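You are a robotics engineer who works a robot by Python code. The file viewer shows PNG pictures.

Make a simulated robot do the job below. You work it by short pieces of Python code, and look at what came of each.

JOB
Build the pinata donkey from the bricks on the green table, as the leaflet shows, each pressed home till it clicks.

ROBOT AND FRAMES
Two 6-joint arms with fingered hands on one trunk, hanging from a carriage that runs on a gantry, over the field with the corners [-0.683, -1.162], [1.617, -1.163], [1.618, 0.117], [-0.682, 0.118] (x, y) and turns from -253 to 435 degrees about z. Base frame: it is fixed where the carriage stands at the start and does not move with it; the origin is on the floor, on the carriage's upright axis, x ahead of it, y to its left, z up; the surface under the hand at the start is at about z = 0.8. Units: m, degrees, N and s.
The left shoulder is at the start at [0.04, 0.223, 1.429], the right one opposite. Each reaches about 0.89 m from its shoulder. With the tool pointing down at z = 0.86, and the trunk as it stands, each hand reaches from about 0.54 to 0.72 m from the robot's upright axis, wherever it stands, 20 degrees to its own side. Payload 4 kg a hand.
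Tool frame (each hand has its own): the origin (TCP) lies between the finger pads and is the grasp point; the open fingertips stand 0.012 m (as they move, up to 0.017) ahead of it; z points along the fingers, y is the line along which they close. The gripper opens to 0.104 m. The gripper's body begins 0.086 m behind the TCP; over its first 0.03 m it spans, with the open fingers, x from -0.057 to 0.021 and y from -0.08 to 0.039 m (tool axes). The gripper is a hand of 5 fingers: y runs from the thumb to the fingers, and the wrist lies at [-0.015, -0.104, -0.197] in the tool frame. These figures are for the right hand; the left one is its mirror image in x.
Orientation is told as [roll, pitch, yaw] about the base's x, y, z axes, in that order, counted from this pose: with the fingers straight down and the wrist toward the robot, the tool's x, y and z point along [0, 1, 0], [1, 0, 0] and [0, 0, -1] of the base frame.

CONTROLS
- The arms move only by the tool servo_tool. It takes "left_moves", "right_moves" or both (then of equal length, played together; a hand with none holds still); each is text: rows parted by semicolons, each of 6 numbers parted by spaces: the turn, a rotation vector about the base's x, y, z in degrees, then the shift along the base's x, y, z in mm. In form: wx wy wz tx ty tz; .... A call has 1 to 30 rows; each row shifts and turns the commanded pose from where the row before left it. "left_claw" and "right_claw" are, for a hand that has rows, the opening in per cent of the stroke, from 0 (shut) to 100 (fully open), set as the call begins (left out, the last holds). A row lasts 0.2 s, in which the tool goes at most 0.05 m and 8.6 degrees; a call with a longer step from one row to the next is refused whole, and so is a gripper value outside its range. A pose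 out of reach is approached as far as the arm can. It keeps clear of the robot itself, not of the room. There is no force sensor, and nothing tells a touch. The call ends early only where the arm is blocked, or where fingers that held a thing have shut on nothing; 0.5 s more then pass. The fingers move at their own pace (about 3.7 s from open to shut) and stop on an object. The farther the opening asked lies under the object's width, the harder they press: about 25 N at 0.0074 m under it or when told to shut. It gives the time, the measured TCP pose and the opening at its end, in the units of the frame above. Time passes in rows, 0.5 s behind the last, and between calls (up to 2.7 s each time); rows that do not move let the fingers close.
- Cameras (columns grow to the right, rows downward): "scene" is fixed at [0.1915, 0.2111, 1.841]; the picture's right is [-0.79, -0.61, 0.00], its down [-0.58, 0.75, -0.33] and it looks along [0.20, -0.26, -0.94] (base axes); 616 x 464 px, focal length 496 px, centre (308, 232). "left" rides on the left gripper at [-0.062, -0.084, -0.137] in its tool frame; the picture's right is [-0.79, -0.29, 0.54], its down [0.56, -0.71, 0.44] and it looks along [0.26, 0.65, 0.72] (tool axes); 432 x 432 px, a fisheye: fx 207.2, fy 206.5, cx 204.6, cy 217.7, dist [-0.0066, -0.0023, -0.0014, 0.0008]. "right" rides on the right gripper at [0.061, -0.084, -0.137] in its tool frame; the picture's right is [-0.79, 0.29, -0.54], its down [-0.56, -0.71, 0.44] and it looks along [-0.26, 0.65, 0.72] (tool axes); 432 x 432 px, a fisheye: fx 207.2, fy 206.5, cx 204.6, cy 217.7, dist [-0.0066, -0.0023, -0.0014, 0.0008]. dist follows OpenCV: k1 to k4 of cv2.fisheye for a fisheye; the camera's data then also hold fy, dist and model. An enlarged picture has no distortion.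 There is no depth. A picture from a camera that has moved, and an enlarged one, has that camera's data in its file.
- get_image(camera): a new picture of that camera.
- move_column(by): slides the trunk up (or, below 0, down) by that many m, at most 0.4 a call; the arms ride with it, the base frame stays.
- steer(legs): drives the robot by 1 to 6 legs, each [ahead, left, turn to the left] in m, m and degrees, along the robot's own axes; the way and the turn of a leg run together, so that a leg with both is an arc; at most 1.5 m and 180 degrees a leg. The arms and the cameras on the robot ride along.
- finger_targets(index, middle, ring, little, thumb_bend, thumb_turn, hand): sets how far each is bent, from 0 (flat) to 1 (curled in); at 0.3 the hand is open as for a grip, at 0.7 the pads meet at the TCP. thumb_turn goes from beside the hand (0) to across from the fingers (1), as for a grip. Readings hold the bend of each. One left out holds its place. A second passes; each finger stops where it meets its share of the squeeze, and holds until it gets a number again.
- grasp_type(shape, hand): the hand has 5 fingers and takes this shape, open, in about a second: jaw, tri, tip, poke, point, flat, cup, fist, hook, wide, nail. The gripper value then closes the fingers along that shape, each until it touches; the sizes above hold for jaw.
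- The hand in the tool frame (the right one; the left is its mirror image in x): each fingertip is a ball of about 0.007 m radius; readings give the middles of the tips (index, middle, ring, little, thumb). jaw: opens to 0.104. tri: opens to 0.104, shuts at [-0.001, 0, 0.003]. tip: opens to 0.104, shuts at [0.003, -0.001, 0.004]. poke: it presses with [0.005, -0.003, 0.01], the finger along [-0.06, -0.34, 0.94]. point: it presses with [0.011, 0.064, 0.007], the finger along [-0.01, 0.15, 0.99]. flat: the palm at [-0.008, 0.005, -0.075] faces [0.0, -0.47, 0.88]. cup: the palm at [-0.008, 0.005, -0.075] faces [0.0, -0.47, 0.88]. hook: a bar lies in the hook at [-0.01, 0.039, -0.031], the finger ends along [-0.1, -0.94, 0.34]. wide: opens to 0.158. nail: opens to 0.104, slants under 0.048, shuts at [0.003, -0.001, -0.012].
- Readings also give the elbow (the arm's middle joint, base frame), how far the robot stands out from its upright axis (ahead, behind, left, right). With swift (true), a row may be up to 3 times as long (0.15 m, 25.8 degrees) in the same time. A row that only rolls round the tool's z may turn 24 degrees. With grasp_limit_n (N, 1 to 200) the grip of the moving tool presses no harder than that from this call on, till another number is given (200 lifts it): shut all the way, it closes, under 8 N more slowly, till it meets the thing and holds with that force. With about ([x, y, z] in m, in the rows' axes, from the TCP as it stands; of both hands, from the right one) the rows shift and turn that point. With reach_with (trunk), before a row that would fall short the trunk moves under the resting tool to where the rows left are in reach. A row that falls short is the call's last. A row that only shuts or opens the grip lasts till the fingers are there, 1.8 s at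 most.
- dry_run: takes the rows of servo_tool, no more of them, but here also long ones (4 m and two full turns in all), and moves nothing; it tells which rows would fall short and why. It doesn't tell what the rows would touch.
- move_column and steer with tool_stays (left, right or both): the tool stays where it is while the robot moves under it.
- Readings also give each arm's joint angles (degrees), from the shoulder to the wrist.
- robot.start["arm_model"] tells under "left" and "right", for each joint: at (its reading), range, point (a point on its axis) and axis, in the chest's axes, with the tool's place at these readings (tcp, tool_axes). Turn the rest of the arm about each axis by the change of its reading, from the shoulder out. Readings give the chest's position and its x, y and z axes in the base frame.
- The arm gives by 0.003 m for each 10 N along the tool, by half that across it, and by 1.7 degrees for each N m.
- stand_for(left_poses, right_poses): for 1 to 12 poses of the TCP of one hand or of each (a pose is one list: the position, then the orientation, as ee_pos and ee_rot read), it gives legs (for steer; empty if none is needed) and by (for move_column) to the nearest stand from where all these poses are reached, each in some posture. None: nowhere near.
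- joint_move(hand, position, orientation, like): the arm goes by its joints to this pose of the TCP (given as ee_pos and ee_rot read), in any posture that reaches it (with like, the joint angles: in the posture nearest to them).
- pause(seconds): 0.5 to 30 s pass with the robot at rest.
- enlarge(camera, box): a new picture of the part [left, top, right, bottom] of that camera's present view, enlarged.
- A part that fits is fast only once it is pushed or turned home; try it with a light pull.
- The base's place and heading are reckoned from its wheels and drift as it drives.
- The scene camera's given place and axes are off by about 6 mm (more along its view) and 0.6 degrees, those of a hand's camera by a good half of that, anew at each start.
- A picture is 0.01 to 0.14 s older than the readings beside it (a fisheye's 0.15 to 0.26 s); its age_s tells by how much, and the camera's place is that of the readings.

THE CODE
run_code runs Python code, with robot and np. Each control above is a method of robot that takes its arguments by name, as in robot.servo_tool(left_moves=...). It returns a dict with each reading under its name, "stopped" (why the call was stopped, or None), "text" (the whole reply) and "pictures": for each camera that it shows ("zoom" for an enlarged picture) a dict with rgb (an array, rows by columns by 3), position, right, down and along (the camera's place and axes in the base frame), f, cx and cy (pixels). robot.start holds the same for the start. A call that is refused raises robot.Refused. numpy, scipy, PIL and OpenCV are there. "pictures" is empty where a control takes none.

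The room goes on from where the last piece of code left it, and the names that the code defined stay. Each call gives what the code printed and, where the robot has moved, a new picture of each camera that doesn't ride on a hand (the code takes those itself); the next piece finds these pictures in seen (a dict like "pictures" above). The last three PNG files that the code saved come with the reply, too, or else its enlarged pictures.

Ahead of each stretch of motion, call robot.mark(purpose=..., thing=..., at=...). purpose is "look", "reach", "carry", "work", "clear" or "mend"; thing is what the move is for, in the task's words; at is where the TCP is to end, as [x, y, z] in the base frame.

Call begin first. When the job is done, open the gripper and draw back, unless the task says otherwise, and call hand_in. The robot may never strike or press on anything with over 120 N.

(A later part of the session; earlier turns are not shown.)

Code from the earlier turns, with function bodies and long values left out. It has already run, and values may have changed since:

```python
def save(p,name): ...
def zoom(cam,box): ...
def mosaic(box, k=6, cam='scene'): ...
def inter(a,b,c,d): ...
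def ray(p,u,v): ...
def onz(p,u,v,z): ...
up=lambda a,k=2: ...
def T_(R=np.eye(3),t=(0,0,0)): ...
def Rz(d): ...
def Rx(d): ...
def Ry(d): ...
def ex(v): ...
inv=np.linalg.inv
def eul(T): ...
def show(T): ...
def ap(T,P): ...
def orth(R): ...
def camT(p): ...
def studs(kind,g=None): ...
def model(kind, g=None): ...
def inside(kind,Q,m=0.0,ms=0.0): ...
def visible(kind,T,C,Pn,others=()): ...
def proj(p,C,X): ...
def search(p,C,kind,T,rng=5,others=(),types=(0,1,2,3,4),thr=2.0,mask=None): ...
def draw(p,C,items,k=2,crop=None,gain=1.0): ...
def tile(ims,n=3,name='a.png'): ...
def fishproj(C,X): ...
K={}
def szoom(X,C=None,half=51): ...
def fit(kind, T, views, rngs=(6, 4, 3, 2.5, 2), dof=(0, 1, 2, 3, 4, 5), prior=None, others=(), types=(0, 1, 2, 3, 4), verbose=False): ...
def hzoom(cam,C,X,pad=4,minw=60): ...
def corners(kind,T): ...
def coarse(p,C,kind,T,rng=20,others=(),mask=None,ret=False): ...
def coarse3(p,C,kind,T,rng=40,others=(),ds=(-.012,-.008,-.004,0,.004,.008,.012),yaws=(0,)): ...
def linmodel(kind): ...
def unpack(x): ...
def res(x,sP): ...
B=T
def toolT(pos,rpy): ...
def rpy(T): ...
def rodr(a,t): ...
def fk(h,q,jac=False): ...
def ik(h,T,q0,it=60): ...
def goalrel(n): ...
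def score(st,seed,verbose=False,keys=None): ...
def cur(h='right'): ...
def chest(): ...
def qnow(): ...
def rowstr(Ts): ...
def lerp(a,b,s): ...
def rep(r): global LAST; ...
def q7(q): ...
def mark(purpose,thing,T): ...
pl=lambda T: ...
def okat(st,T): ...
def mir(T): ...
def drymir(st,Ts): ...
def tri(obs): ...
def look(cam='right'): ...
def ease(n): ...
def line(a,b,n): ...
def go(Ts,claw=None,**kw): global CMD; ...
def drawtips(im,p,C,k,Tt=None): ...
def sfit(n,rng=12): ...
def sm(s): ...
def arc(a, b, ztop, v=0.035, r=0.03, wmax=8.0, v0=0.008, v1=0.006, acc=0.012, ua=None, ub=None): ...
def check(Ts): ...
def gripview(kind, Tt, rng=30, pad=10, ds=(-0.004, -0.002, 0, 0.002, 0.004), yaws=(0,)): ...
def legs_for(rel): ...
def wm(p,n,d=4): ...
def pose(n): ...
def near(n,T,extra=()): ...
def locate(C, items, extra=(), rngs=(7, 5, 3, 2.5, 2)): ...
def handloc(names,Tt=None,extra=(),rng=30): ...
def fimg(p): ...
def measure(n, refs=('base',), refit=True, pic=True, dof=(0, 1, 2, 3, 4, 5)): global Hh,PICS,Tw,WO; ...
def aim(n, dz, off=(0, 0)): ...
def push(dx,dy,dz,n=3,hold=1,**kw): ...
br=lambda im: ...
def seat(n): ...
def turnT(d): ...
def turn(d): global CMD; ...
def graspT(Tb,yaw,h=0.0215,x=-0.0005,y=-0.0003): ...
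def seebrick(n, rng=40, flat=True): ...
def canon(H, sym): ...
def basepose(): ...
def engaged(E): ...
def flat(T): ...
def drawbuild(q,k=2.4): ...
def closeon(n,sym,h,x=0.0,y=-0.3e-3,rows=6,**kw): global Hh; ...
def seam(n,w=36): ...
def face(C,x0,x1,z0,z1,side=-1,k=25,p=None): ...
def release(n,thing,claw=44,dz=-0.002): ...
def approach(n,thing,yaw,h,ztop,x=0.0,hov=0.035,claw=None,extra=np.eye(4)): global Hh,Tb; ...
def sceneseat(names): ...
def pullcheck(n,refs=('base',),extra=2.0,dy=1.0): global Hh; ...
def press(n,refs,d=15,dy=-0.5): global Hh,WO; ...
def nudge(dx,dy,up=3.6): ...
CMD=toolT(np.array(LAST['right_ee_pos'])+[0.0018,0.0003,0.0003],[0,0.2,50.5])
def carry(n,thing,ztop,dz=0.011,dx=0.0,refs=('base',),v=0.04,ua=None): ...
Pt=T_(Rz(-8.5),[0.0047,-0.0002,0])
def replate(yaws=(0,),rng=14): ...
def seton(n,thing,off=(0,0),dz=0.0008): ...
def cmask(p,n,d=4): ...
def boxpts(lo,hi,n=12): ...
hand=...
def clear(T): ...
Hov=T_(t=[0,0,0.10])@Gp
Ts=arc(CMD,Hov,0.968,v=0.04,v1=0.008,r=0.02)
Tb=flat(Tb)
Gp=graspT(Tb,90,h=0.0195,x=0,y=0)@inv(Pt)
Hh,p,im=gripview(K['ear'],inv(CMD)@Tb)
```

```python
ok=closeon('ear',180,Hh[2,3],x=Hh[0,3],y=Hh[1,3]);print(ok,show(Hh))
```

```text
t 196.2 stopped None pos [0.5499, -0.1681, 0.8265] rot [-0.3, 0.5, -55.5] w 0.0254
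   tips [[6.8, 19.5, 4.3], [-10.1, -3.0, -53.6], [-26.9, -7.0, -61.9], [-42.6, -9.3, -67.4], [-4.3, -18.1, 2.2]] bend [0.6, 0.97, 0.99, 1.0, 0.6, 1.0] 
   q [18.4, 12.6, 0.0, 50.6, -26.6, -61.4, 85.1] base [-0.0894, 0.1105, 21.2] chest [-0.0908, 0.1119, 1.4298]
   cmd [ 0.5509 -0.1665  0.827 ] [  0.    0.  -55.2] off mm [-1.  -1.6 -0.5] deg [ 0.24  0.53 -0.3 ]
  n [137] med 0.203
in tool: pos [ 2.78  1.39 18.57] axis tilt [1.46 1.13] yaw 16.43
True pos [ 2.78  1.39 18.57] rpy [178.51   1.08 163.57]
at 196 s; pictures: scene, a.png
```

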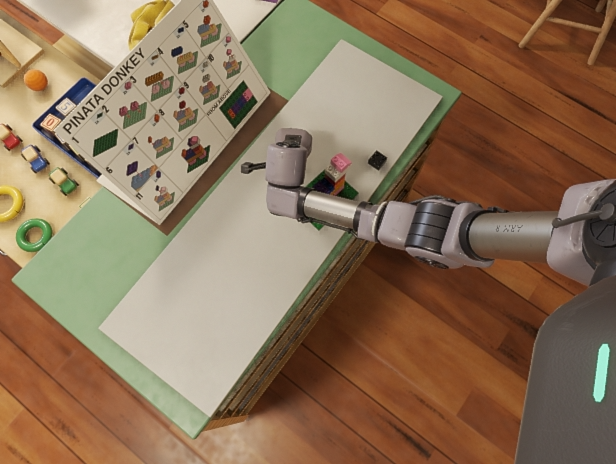

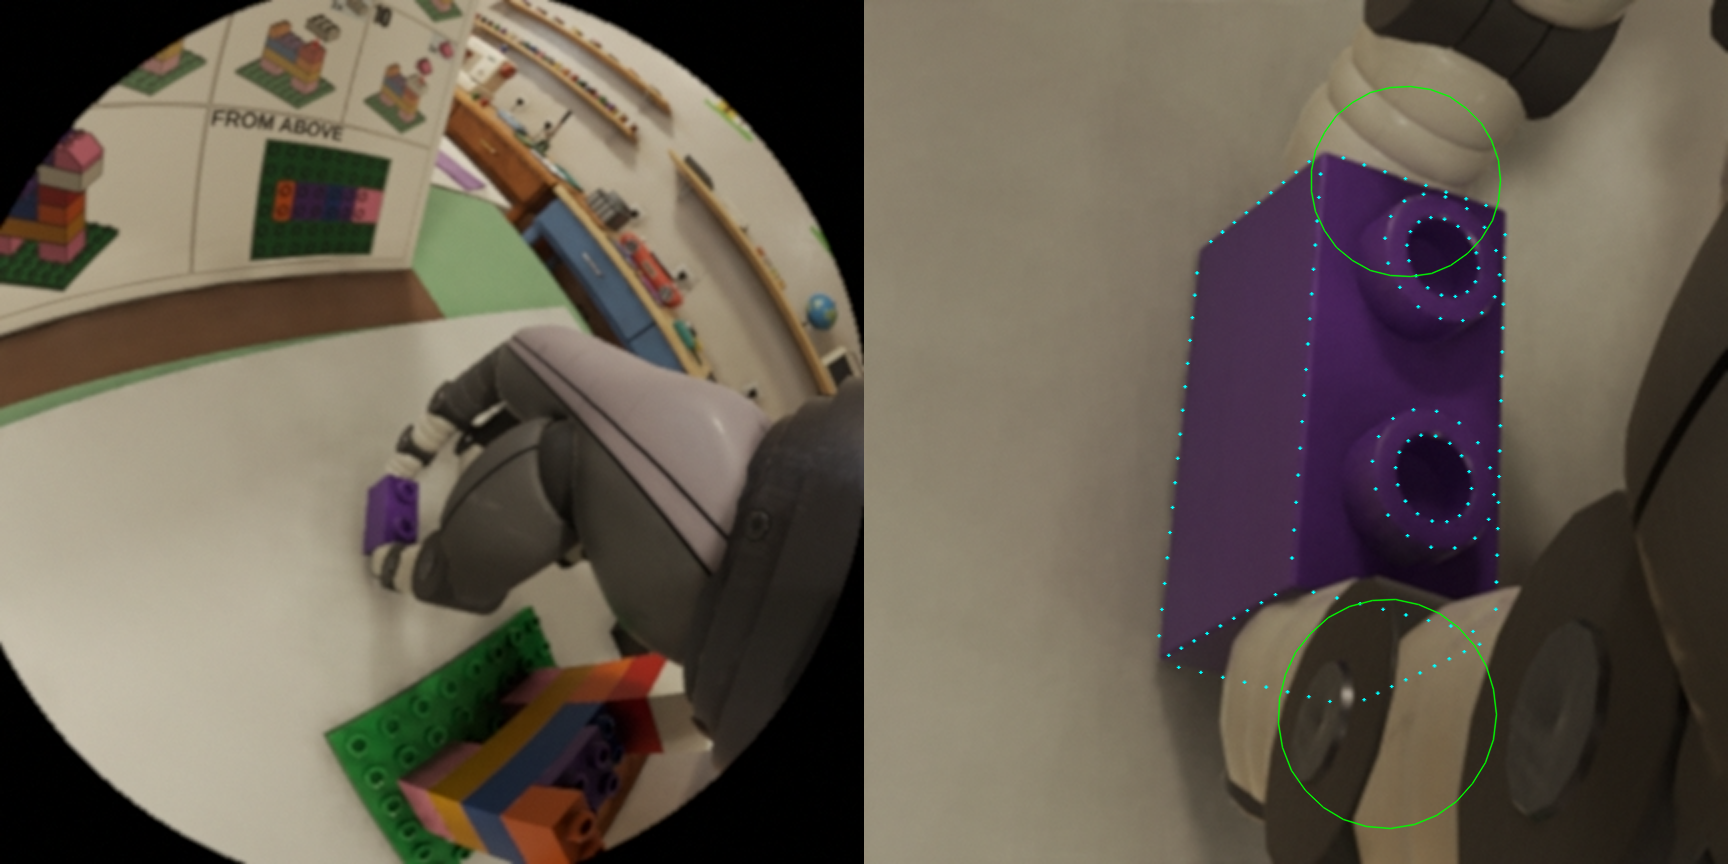

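```python
refs=('base','saddle','tail','white')
E=carry('ear','purple 1x2 brick',0.962,dz=0.012,dx=-0.0055,refs=refs,v=0.035)
```

```text
14 rows: every row is in reach | sv min 0.083 j2 min 13 err 0.0000
t 199.2 stopped None pos [0.4292, -0.1726, 0.9399] rot [1.3, -0.9, -24.7] w 0.0254
   tips [[6.8, 19.5, 4.3], [-10.1, -2.0, -58.1], [-27.1, -3.5, -65.6], [-43.0, -7.0, -70.2], [-0.4, -18.4, 3.1]] bend [0.6, 1.0, 1.0, 1.0, 0.6, 1.0] 
   q [-17.2, 25.4, 0.0, 109.9, -7.4, -69.0, 60.6] base [-0.0894, 0.1105, 21.2] chest [-0.0908, 0.1119, 1.4298]
   cmd [ 0.4313 -0.1713  0.9395] [  1.46  -1.13 -24.68] off mm [-2.1 -1.3  0.4] deg [-0.05  0.27 -0.02]
  n [125] med 0.291
  locate n [953] med 0.238
  locate n [925, 174, 150, 45] med 0.24
  locate n [926, 174, 150, 46, 18, 0, 0, 43] med 0.243
  in tool pos [ 4.29  1.82 19.45] rpy [179.61  -0.02 168.03]
  tool seen [ 0.43   -0.1725  0.9395] [  1.37  -1.02 -24.7 ] minus cmd [-1.3 -1.2 -0. ]
  hand  view, from goal pos [-6.31  0.18 11.24] rpy [ 0.9   1.14 -4.46]
  scene view, from goal [-6.42  0.38 11.24] 105 | plate moved pos [-0.   -0.06  0.  ] rpy [ 0.    0.   -0.06]
at 199 s; pictures: scene, a.png
```

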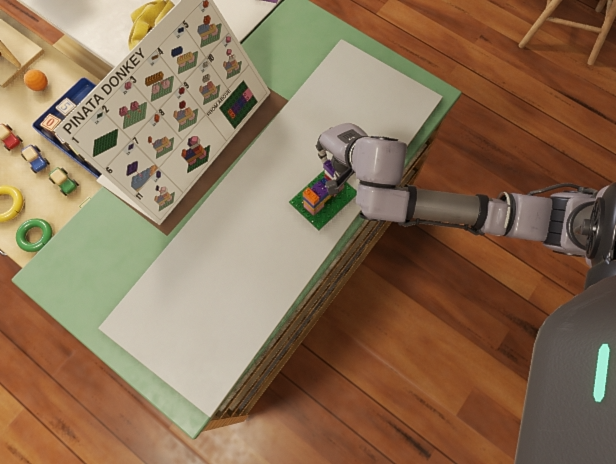

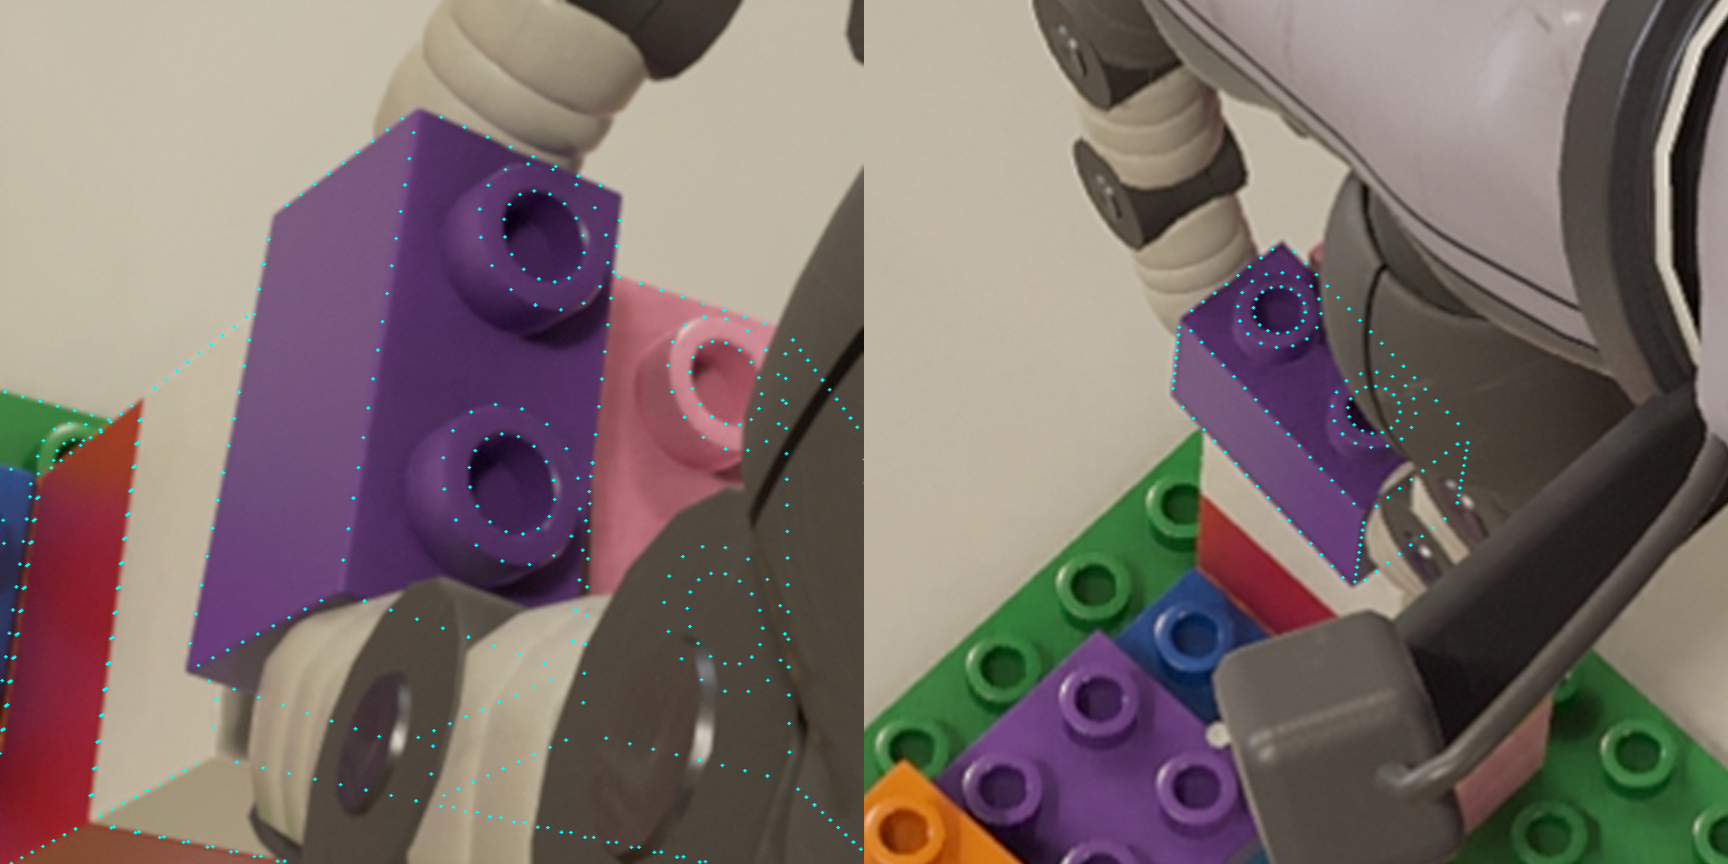

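```python
t=aim('ear',0.008,(-0.0005,0));print(show(inv(CMD)@t))
if np.linalg.norm((t-CMD)[:3,3])<0.012:
    go(line(CMD,t,4)+[t]*3)
    E=measure('ear',refs)
```

```text
pos [-5.4   1.98  3.02] rpy [ 0.74 -1.22 -4.48]
t 200.9 stopped None pos [0.4293, -0.1787, 0.9352] rot [-0.1, 0.0, -20.8] w 0.0254
   tips [[6.8, 19.5, 4.3], [-10.1, -2.0, -58.1], [-27.1, -3.5, -65.6], [-43.0, -7.0, -70.2], [0.0, -19.3, 3.1]] bend [0.6, 1.0, 1.0, 1.0, 0.6, 1.0] 
   q [-17.9, 27.5, 0.0, 109.6, -4.5, -67.3, 57.3] base [-0.0894, 0.1105, 21.2] chest [-0.0908, 0.1119, 1.4298]
   cmd [ 0.4309 -0.177   0.9364] [  0.15  -0.49 -20.2 ] off mm [-1.6 -1.7 -1.2] deg [-0.06  0.55 -0.6 ]
  n [125] med 0.233
  locate n [939] med 0.243
  locate n [912, 177, 152, 70] med 0.257
  locate n [911, 176, 152, 68, 7, 0, 0, 66] med 0.255
  in tool pos [ 4.32  1.71 19.31] rpy [179.6    0.13 168.06]
  tool seen [ 0.4298 -0.1788  0.936 ] [  0.09  -0.27 -20.75] minus cmd [-1.1 -1.8 -0.3]
  hand  view, from goal pos [-0.03  0.22  7.83] rpy [-0.12 -0.1  -0.56]
  scene view, from goal [-0.06  0.48  7.83] 107 | plate moved pos [-0.02 -0.05  0.  ] rpy [ 0.    0.   -0.05]
at 201 s; pictures: scene, a.png
```

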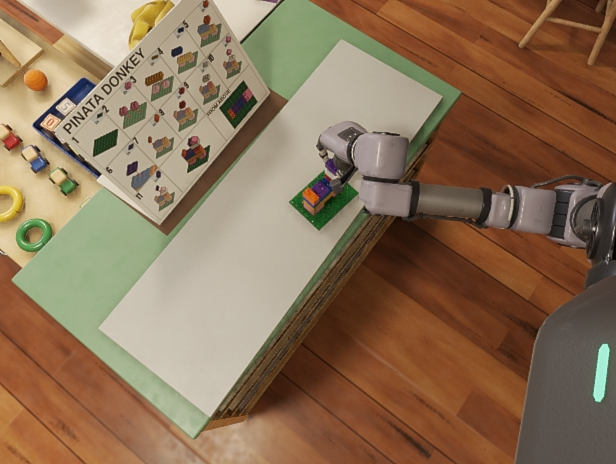

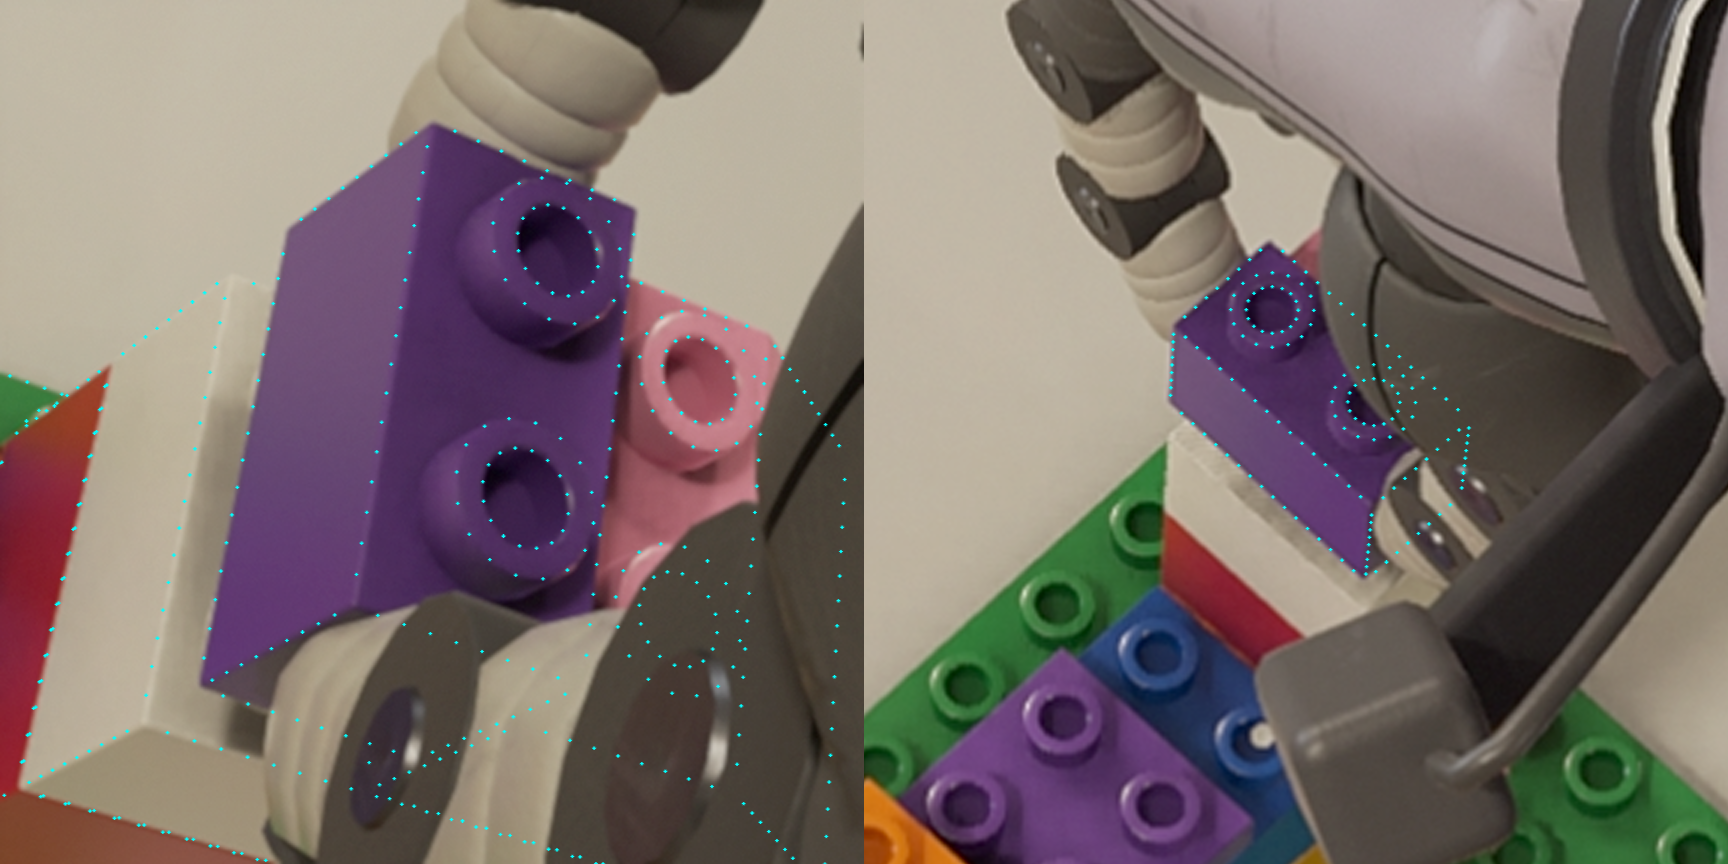

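```python
seton('ear','purple 1x2 brick',off=(-0.0002,-0.0006))
E=measure('ear',refs);print(engaged(E));g=seat('ear')
```

```text
t 202.3 stopped None pos [0.4296, -0.1788, 0.9316] rot [0.2, -0.3, -19.8] w 0.0254
   tips [[6.8, 19.5, 4.3], [-10.1, -2.0, -58.1], [-27.1, -3.5, -65.6], [-43.0, -7.0, -70.2], [0.0, -19.3, 3.1]] bend [0.61, 1.0, 1.0, 1.0, 0.61, 1.0] 
   q [-18.1, 27.2, 0.0, 108.9, -4.6, -65.9, 56.7] base [-0.0894, 0.1105, 21.2] chest [-0.0907, 0.1119, 1.4299]
   cmd [ 0.4301 -0.1768  0.9293] [  0.27  -0.59 -19.64] off mm [-0.5 -2.   2.3] deg [ 0.03  0.3  -0.16]
  n [119] med 0.289
  locate n [898] med 0.228
  locate n [868, 174, 146, 46] med 0.246
  locate n [868, 174, 148, 58, 7, 0, 0, 56] med 0.258
  in tool pos [ 4.52  1.3  18.52] rpy [179.35   2.44 170.38]
  tool seen [ 0.43   -0.1776  0.9321] [  0.1   -0.39 -19.93] minus cmd [-0.2 -0.9  2.8]
  hand  view, from goal pos [-1.46 -0.18  4.72] rpy [-0.26 -2.41 -2.07]
  scene view, from goal [-1.37  0.12  4.72] 107 | plate moved pos [-0.01 -0.04  0.  ] rpy [ 0.    0.   -0.06]
False
  seat: gap 4.48 mm | with tilt pos [ 0.18 -0.04  4.5 ] rpy [-0.21 -0.93  0.  ]
at 202 s; pictures: scene, a.png
```

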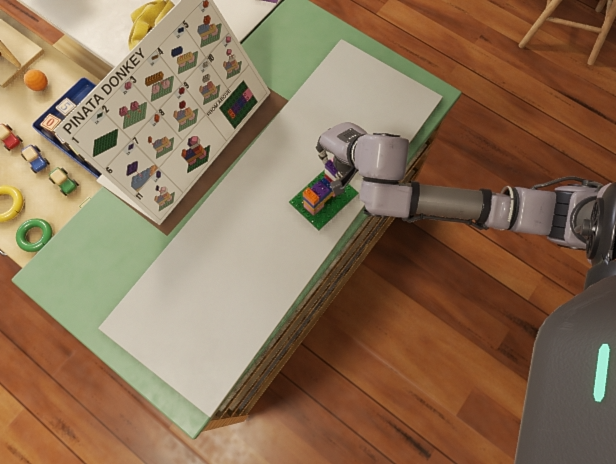

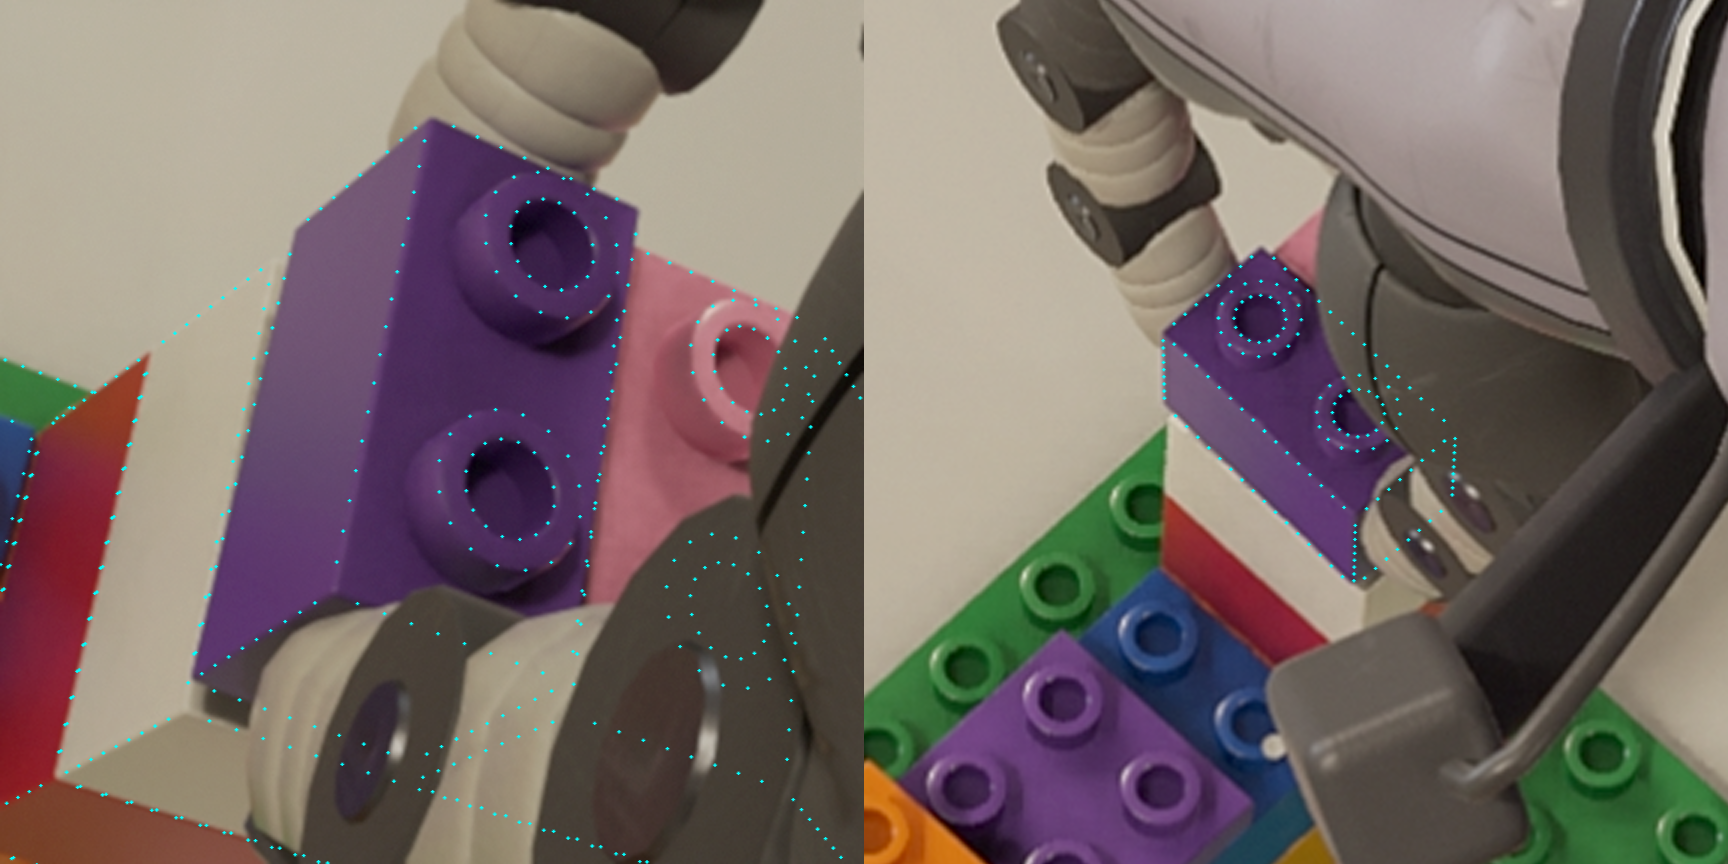

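```python
nudge(1.7,-0.1,up=3.8)
E=measure('ear',refs);print(engaged(E));g=seat('ear')
```

```text
t 203.6 stopped None pos [0.4284, -0.18, 0.9301] rot [0.2, -0.3, -19.8] w 0.0254
   tips [[6.8, 19.5, 4.3], [-10.1, -2.0, -58.1], [-27.1, -3.5, -65.6], [-43.0, -7.0, -70.2], [0.0, -19.3, 3.1]] bend [0.6, 1.0, 1.0, 1.0, 0.61, 1.0] 
   q [-18.4, 27.6, 0.0, 108.8, -4.5, -65.5, 57.0] base [-0.0894, 0.1105, 21.2] chest [-0.0906, 0.1119, 1.4299]
   cmd [ 0.4298 -0.1784  0.9293] [  0.27  -0.59 -19.64] off mm [-1.4 -1.6  0.8] deg [ 0.03  0.3  -0.16]
  n [125] med 0.247
  locate n [885] med 0.226
  locate n [855, 176, 140, 52] med 0.255
  locate n [858, 176, 158, 66, 5, 0, 0, 60] med 0.264
  in tool pos [ 5.08  1.43 18.75] rpy [179.89  -0.92 169.3 ]
  tool seen [ 0.4292 -0.1795  0.9312] [  0.21  -0.43 -19.4 ] minus cmd [-0.5 -1.1  1.9]
  hand  view, from goal pos [-0.11 -0.4   3.58] rpy [ 0.35  1.05 -0.43]
  scene view, from goal [-0.21 -0.17  3.58] 110 | plate moved pos [0.44 0.44 0.  ] rpy [ 0.    0.   -0.52]
True
  seat: gap 3.75 mm | with tilt pos [-0.24  0.42  3.82] rpy [2.15 1.2  0.02]
at 204 s; pictures: scene, a.png
```

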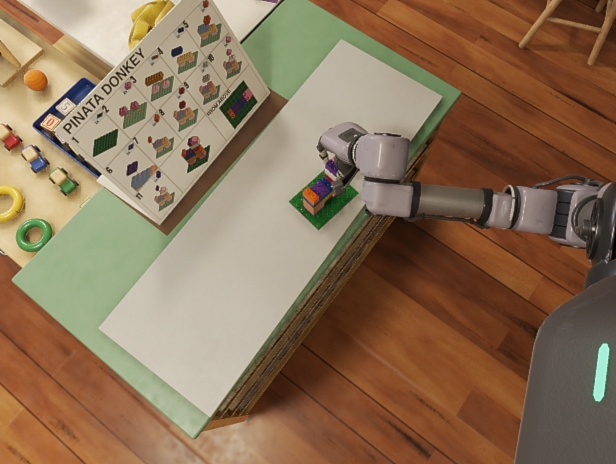

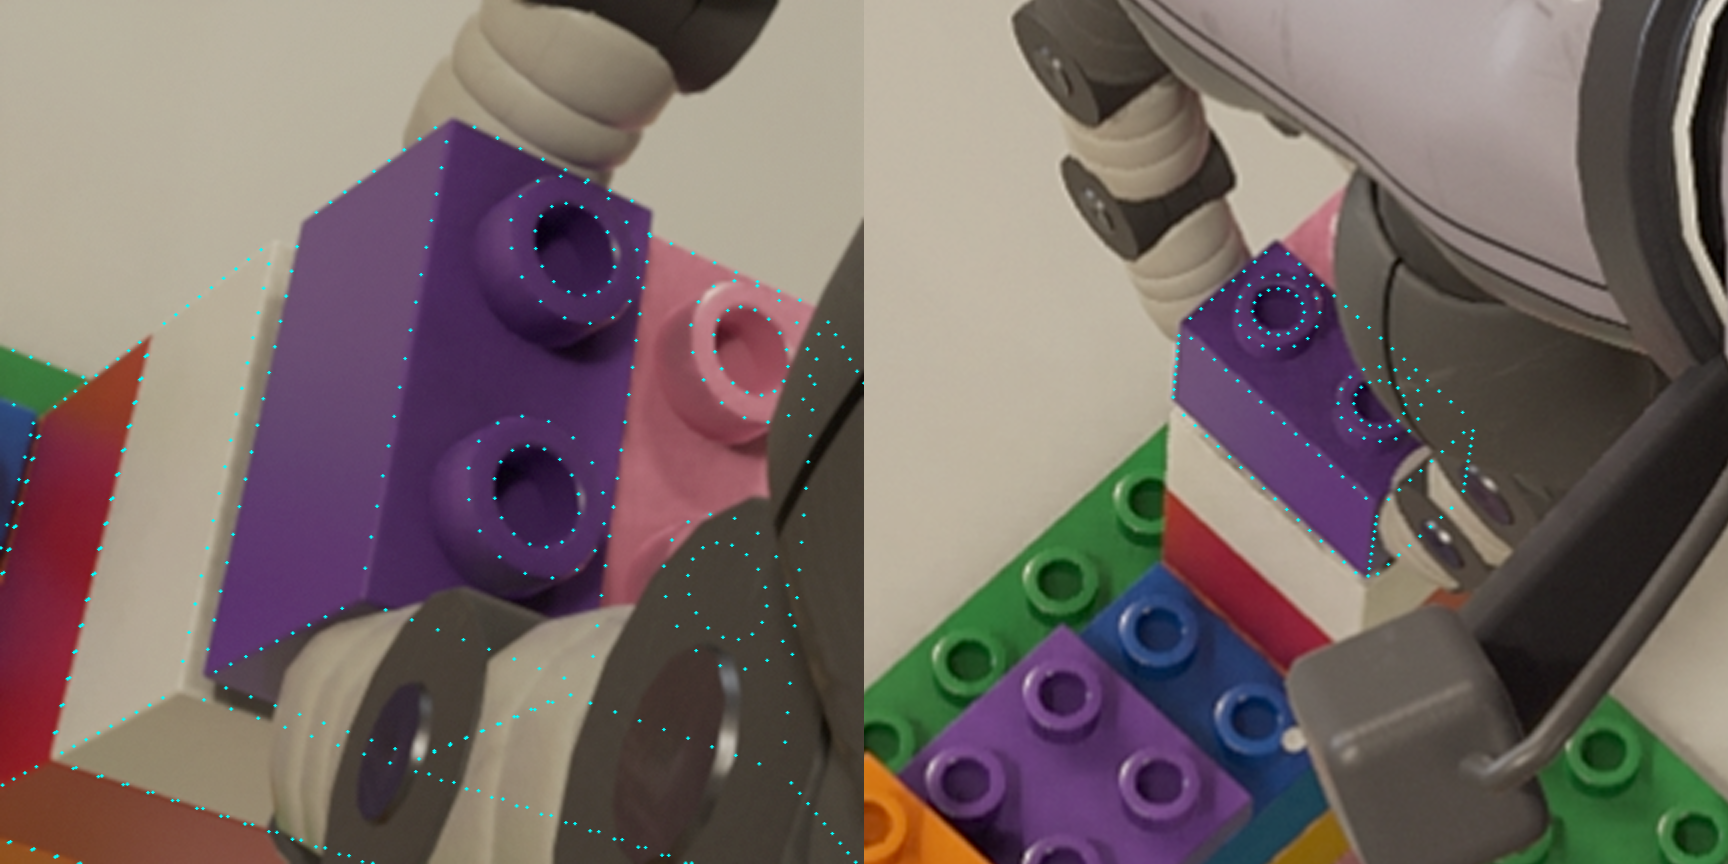

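```python
mark('work','purple 1x2 brick',T_(t=[0,0,-0.004])@CMD)
g=press('ear',refs,11)
```

```text
t 205.3 stopped None pos [0.43, -0.1798, 0.9264] rot [0.2, -0.7, -19.9] w 0.0255
   tips [[7.2, 18.8, 3.1], [-10.1, -2.0, -58.1], [-27.1, -3.5, -65.6], [-43.0, -7.0, -70.2], [-2.6, -20.1, 3.7]] bend [0.61, 1.0, 1.0, 1.0, 0.6, 1.0] 
   q [-18.2, 26.9, 0.0, 107.8, -5.2, -64.5, 57.0] base [-0.0894, 0.1105, 21.2] chest [-0.0904, 0.1117, 1.4298]
   cmd [ 0.4293 -0.1784  0.9183] [  0.27  -0.59 -19.64] off mm [ 0.7 -1.4  8.1] deg [-0.1  -0.08 -0.26]
  n [113] med 0.293
  locate n [881] med 0.228
  locate n [859, 176, 153, 46] med 0.277
  locate n [858, 175, 153, 62, 5, 0, 0, 63] med 0.295
  in tool pos [ 4.29  0.05 16.29] rpy [178.43  -0.43 168.84]
  tool seen [ 0.4306 -0.1788  0.9263] [  0.34  -0.82 -19.45] minus cmd [ 1.3 -0.4  8. ]
  hand  view, from goal pos [-0.47 -0.6   1.16] rpy [-0.7   0.6  -0.03]
  scene view, from goal [-0.35 -0.04  1.16] 110 | plate moved pos [0.49 0.5  0.  ] rpy [ 0.    0.   -0.52]
  seat: gap 0.16 mm | with tilt pos [ 0.02 -0.07  0.14] rpy [-0.36 -0.08  0.  ]
at 205 s; pictures: scene, a.png
```

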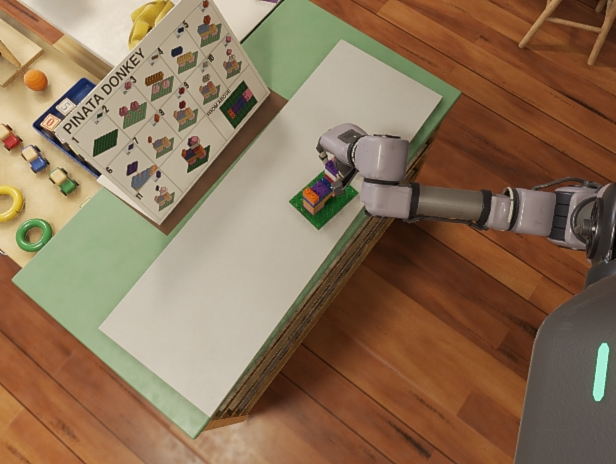

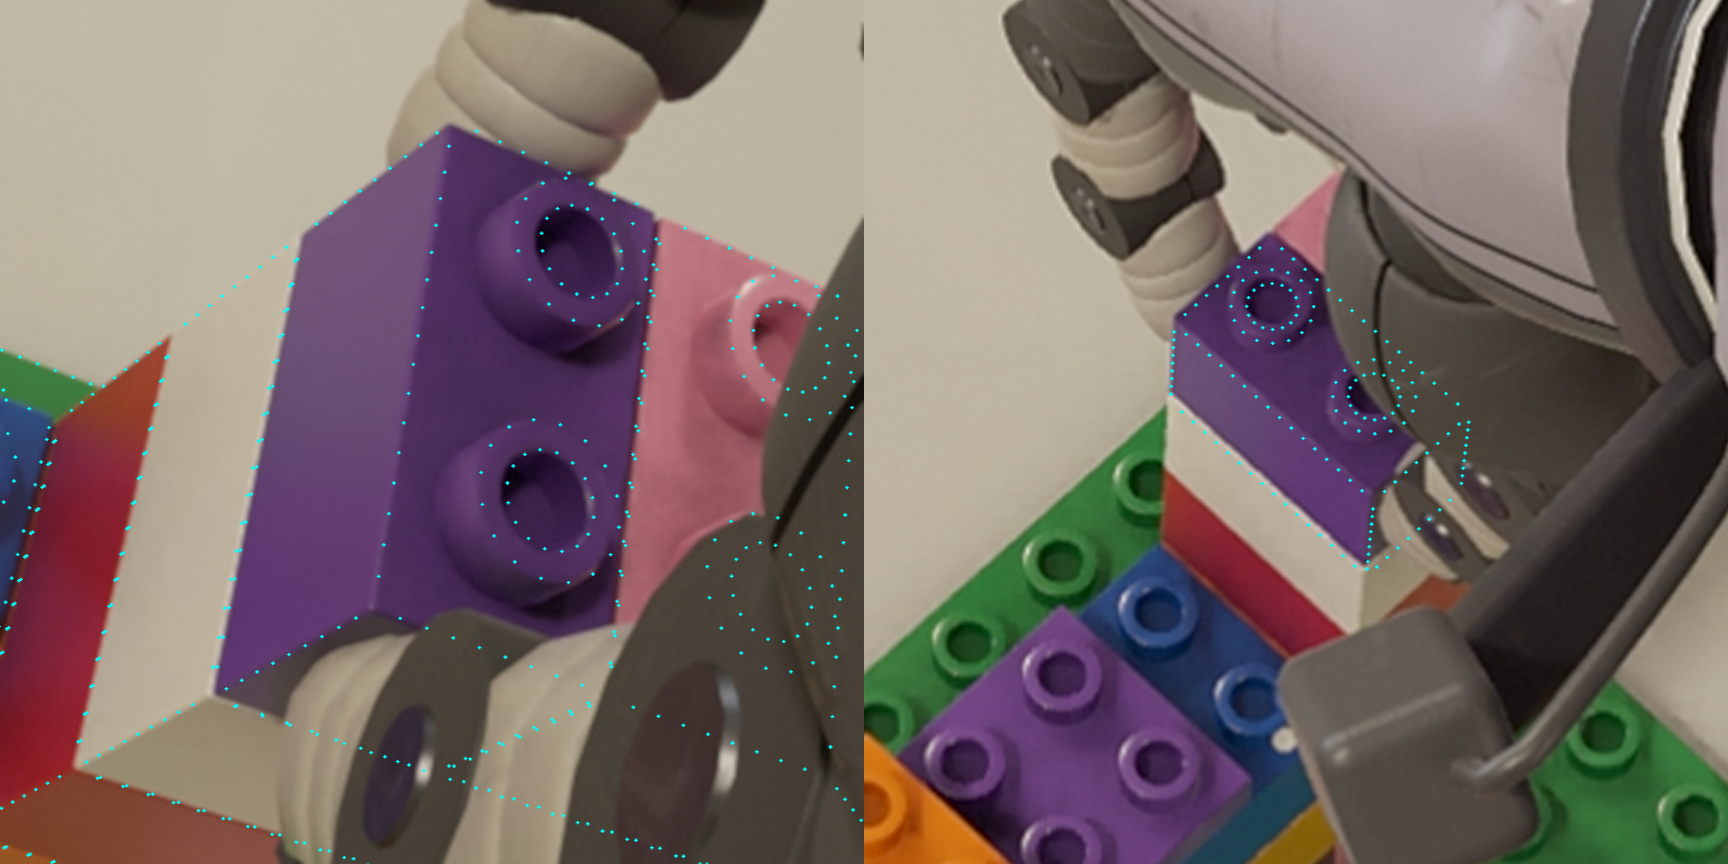

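```python
Hh=T_(t=[0,0.0012,0.002])@Hh
g=pullcheck('ear',refs,extra=2.8,dy=1.0)
q=replate(yaws=np.arange(-9,9.1,1.5),rng=24)
tile([up(look()['rgb']),up(PICS[0]['rgb'])],2)
```

```text
t 206.4 stopped None pos [0.428, -0.1812, 0.9284] rot [0.0, -0.3, -19.9] w 0.0249
   tips [[7.0, 19.0, 3.7], [-10.1, -2.0, -58.1], [-27.1, -3.5, -65.6], [-43.0, -7.0, -70.2], [-5.1, -19.0, 1.8]] bend [0.61, 1.0, 1.0, 1.0, 0.6, 1.0] 
   q [-18.3, 27.4, 0.0, 108.3, -4.6, -65.3, 57.0] base [-0.0894, 0.1104, 21.2] chest [-0.0908, 0.1118, 1.4296]
   cmd [ 0.4303 -0.1785  0.9291] [  0.27  -0.59 -19.64] off mm [-2.3 -2.7 -0.7] deg [-0.16  0.36 -0.26]
  n [69] med 0.483
  locate n [631] med 0.862
  locate n [421, 37, 41, 16] med 0.385
  locate n [411, 36, 36, 15, 2, 0, 0, 12] med 0.381
  in tool pos [ 3.58  0.06 16.22] rpy [-179.97    1.92  166.74]
  tool seen [ 0.4282 -0.1722  0.9288] [  0.47  -3.08 -17.97] minus cmd [-2.   6.3 -0.3]
  hand  view, from goal pos [-5.9  -3.44  3.74] rpy [ 3.14 -2.17  3.45]
  scene view, from goal [-3.16 -0.11  3.74] 49 | plate moved pos [-0.5  -0.51  0.  ] rpy [ 0.    0.   -1.36]
  seat: gap 3.95 mm | with tilt pos [-0.14 -0.26  3.77] rpy [-1.31  0.72 -0.01]
   plate lifted by about 0.3 mm
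  n [1092] med 0.215
plate moved pos [ 4.01 -3.11  0.  ] rpy [0.   0.   4.99] now pos [ 432.62 -155.1   806.42] rpy [  0.     0.   -93.26]
at 206 s; pictures: scene, a.png
```

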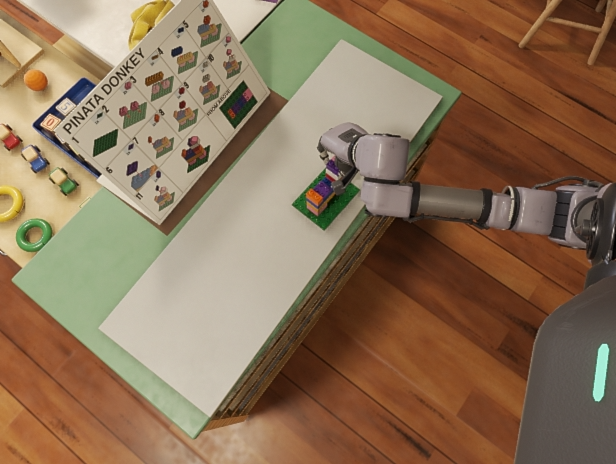

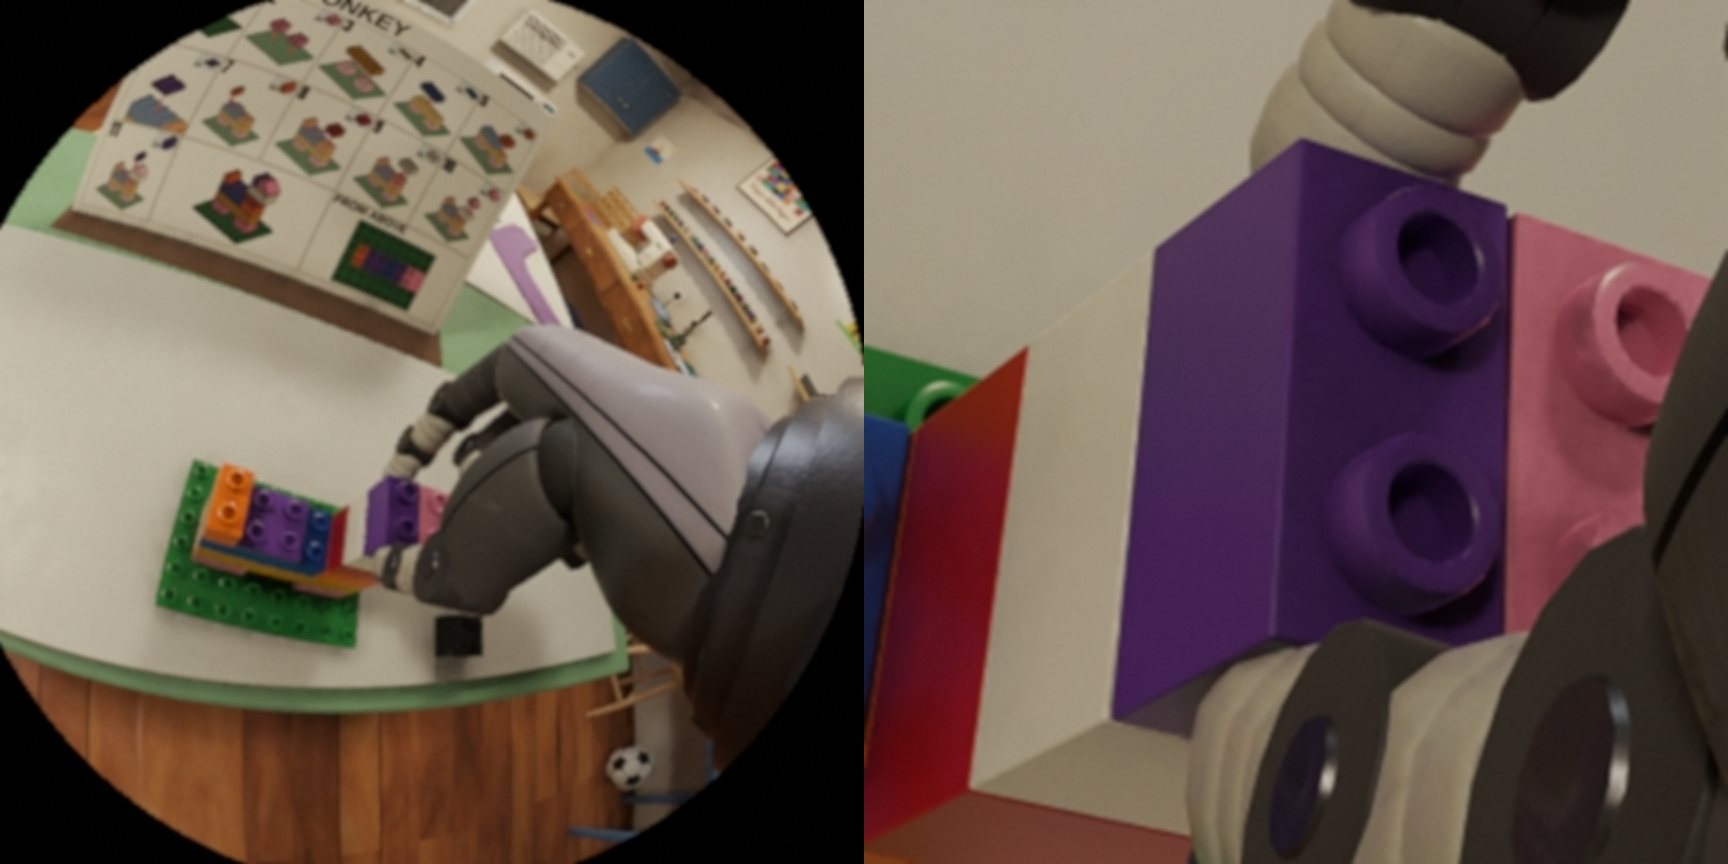

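```python
OFF=np.array([-0.0015,-0.0018,-0.0003])
Hh=inv(T_(t=OFF)@CMD)@T_(t=[0,0,0.001])@B['base']@goalrel('ear');print(show(Hh))
Hh,p,im=gripview(K['ear'],Hh,yaws=(-2,0,2))
E=measure('ear',refs);g=seat('ear')
```

```text
pos [ 1.92  1.71 18.95] rpy [179.36   0.09 163.62]
  n [128] med 0.34
in tool: pos [ 2.54  1.27 18.62] axis tilt [-0.2   1.64] yaw 16.95
  n [110] med 0.237
  locate n [945] med 0.192
  locate n [902, 172, 159, 48] med 0.236
  locate n [902, 171, 158, 65, 15, 0, 0, 65] med 0.247
  in tool pos [ 2.76  0.94 18.06] rpy [178.13  -0.79 163.25]
  tool seen [ 0.4287 -0.1808  0.928 ] [  0.22  -0.75 -19.64] minus cmd [-1.6 -2.3 -1.1]
  hand  view, from goal pos [-0.46 -0.53  1.08] rpy [-1.09  0.78  0.39]
  scene view, from goal [-0.6   0.48  1.08] 107 | plate moved pos [ 0.03 -0.05  0.  ] rpy [0.   0.   0.03]
  seat: gap 0.53 mm | with tilt pos [-0.02 -0.14  0.32] rpy [-0.72  0.11 -0.  ]
at 206 s; pictures: a.png
```

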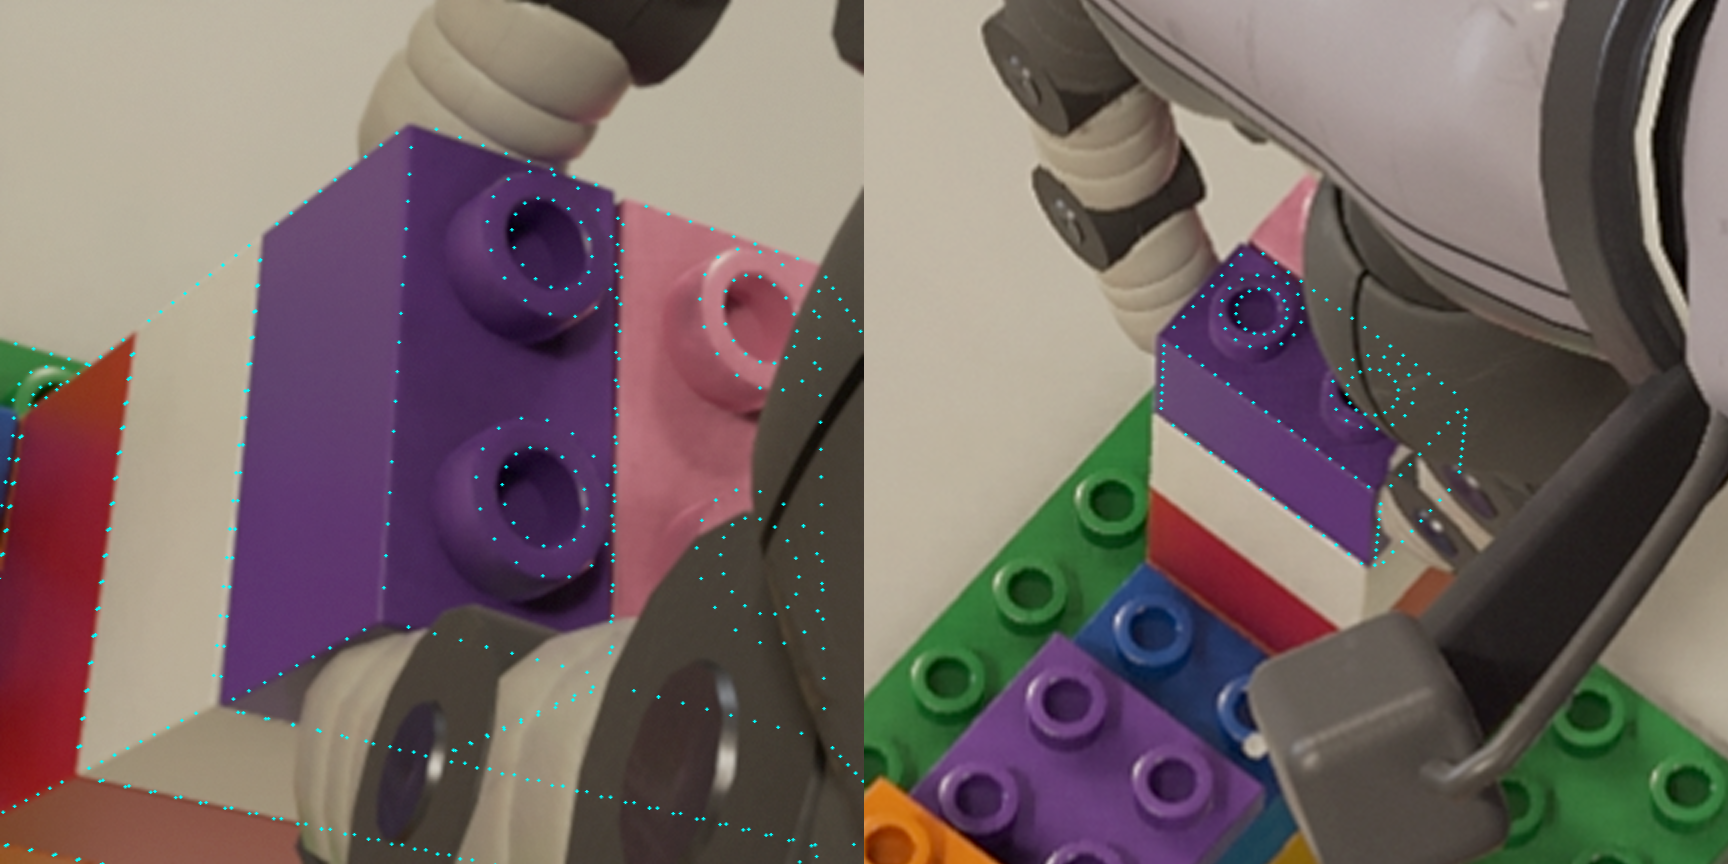

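```python
im0=PICS[0]['rgb'].copy()
mark('work','purple 1x2 brick',T_(t=[0,0,-0.003])@CMD)
push(0,-0.3,-3.0,n=2,hold=1)
E=measure('ear',refs,pic=False);g=seat('ear')
tile([up(im0),up(PICS[0]['rgb'])],2)
```

```text
t 207.0 stopped None pos [0.4284, -0.182, 0.9259] rot [0.0, -0.4, -20.0] w 0.0249
   tips [[7.0, 19.0, 3.7], [-10.1, -2.0, -58.1], [-27.1, -3.5, -65.6], [-43.0, -7.0, -70.2], [-4.1, -19.1, 1.6]] bend [0.61, 1.0, 1.0, 1.0, 0.6, 1.0] 
   q [-18.3, 27.2, 0.0, 108.1, -4.9, -65.0, 56.9] base [-0.0894, 0.1104, 21.2] chest [-0.0907, 0.1116, 1.4299]
   cmd [ 0.43   -0.1785  0.9261] [  0.27  -0.59 -19.64] off mm [-1.6 -3.5 -0.2] deg [-0.19  0.27 -0.36]
  n [98] med 0.234
  locate n [944] med 0.193
  locate n [913, 176, 156, 47] med 0.244
  locate n [913, 176, 156, 66, 17, 0, 0, 64] med 0.248
  in tool pos [ 2.75  0.29 16.92] rpy [178.31  -0.64 162.42]
  tool seen [ 0.4289 -0.1805  0.9278] [  0.17  -0.63 -20.41] minus cmd [-1.1 -2.1  1.7]
  hand  view, from goal pos [-0.91 -0.99  2.01] rpy [-1.04  0.61  0.44]
  scene view, from goal [-1.01 -0.21  2.01] 103 | plate moved pos [0.18 0.22 0.  ] rpy [0.   0.   0.34]
  seat: gap 0.67 mm | with tilt pos [-0.15 -0.2   0.49] rpy [-1.03  0.75 -0.01]
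at 207 s; pictures: scene, a.png
```

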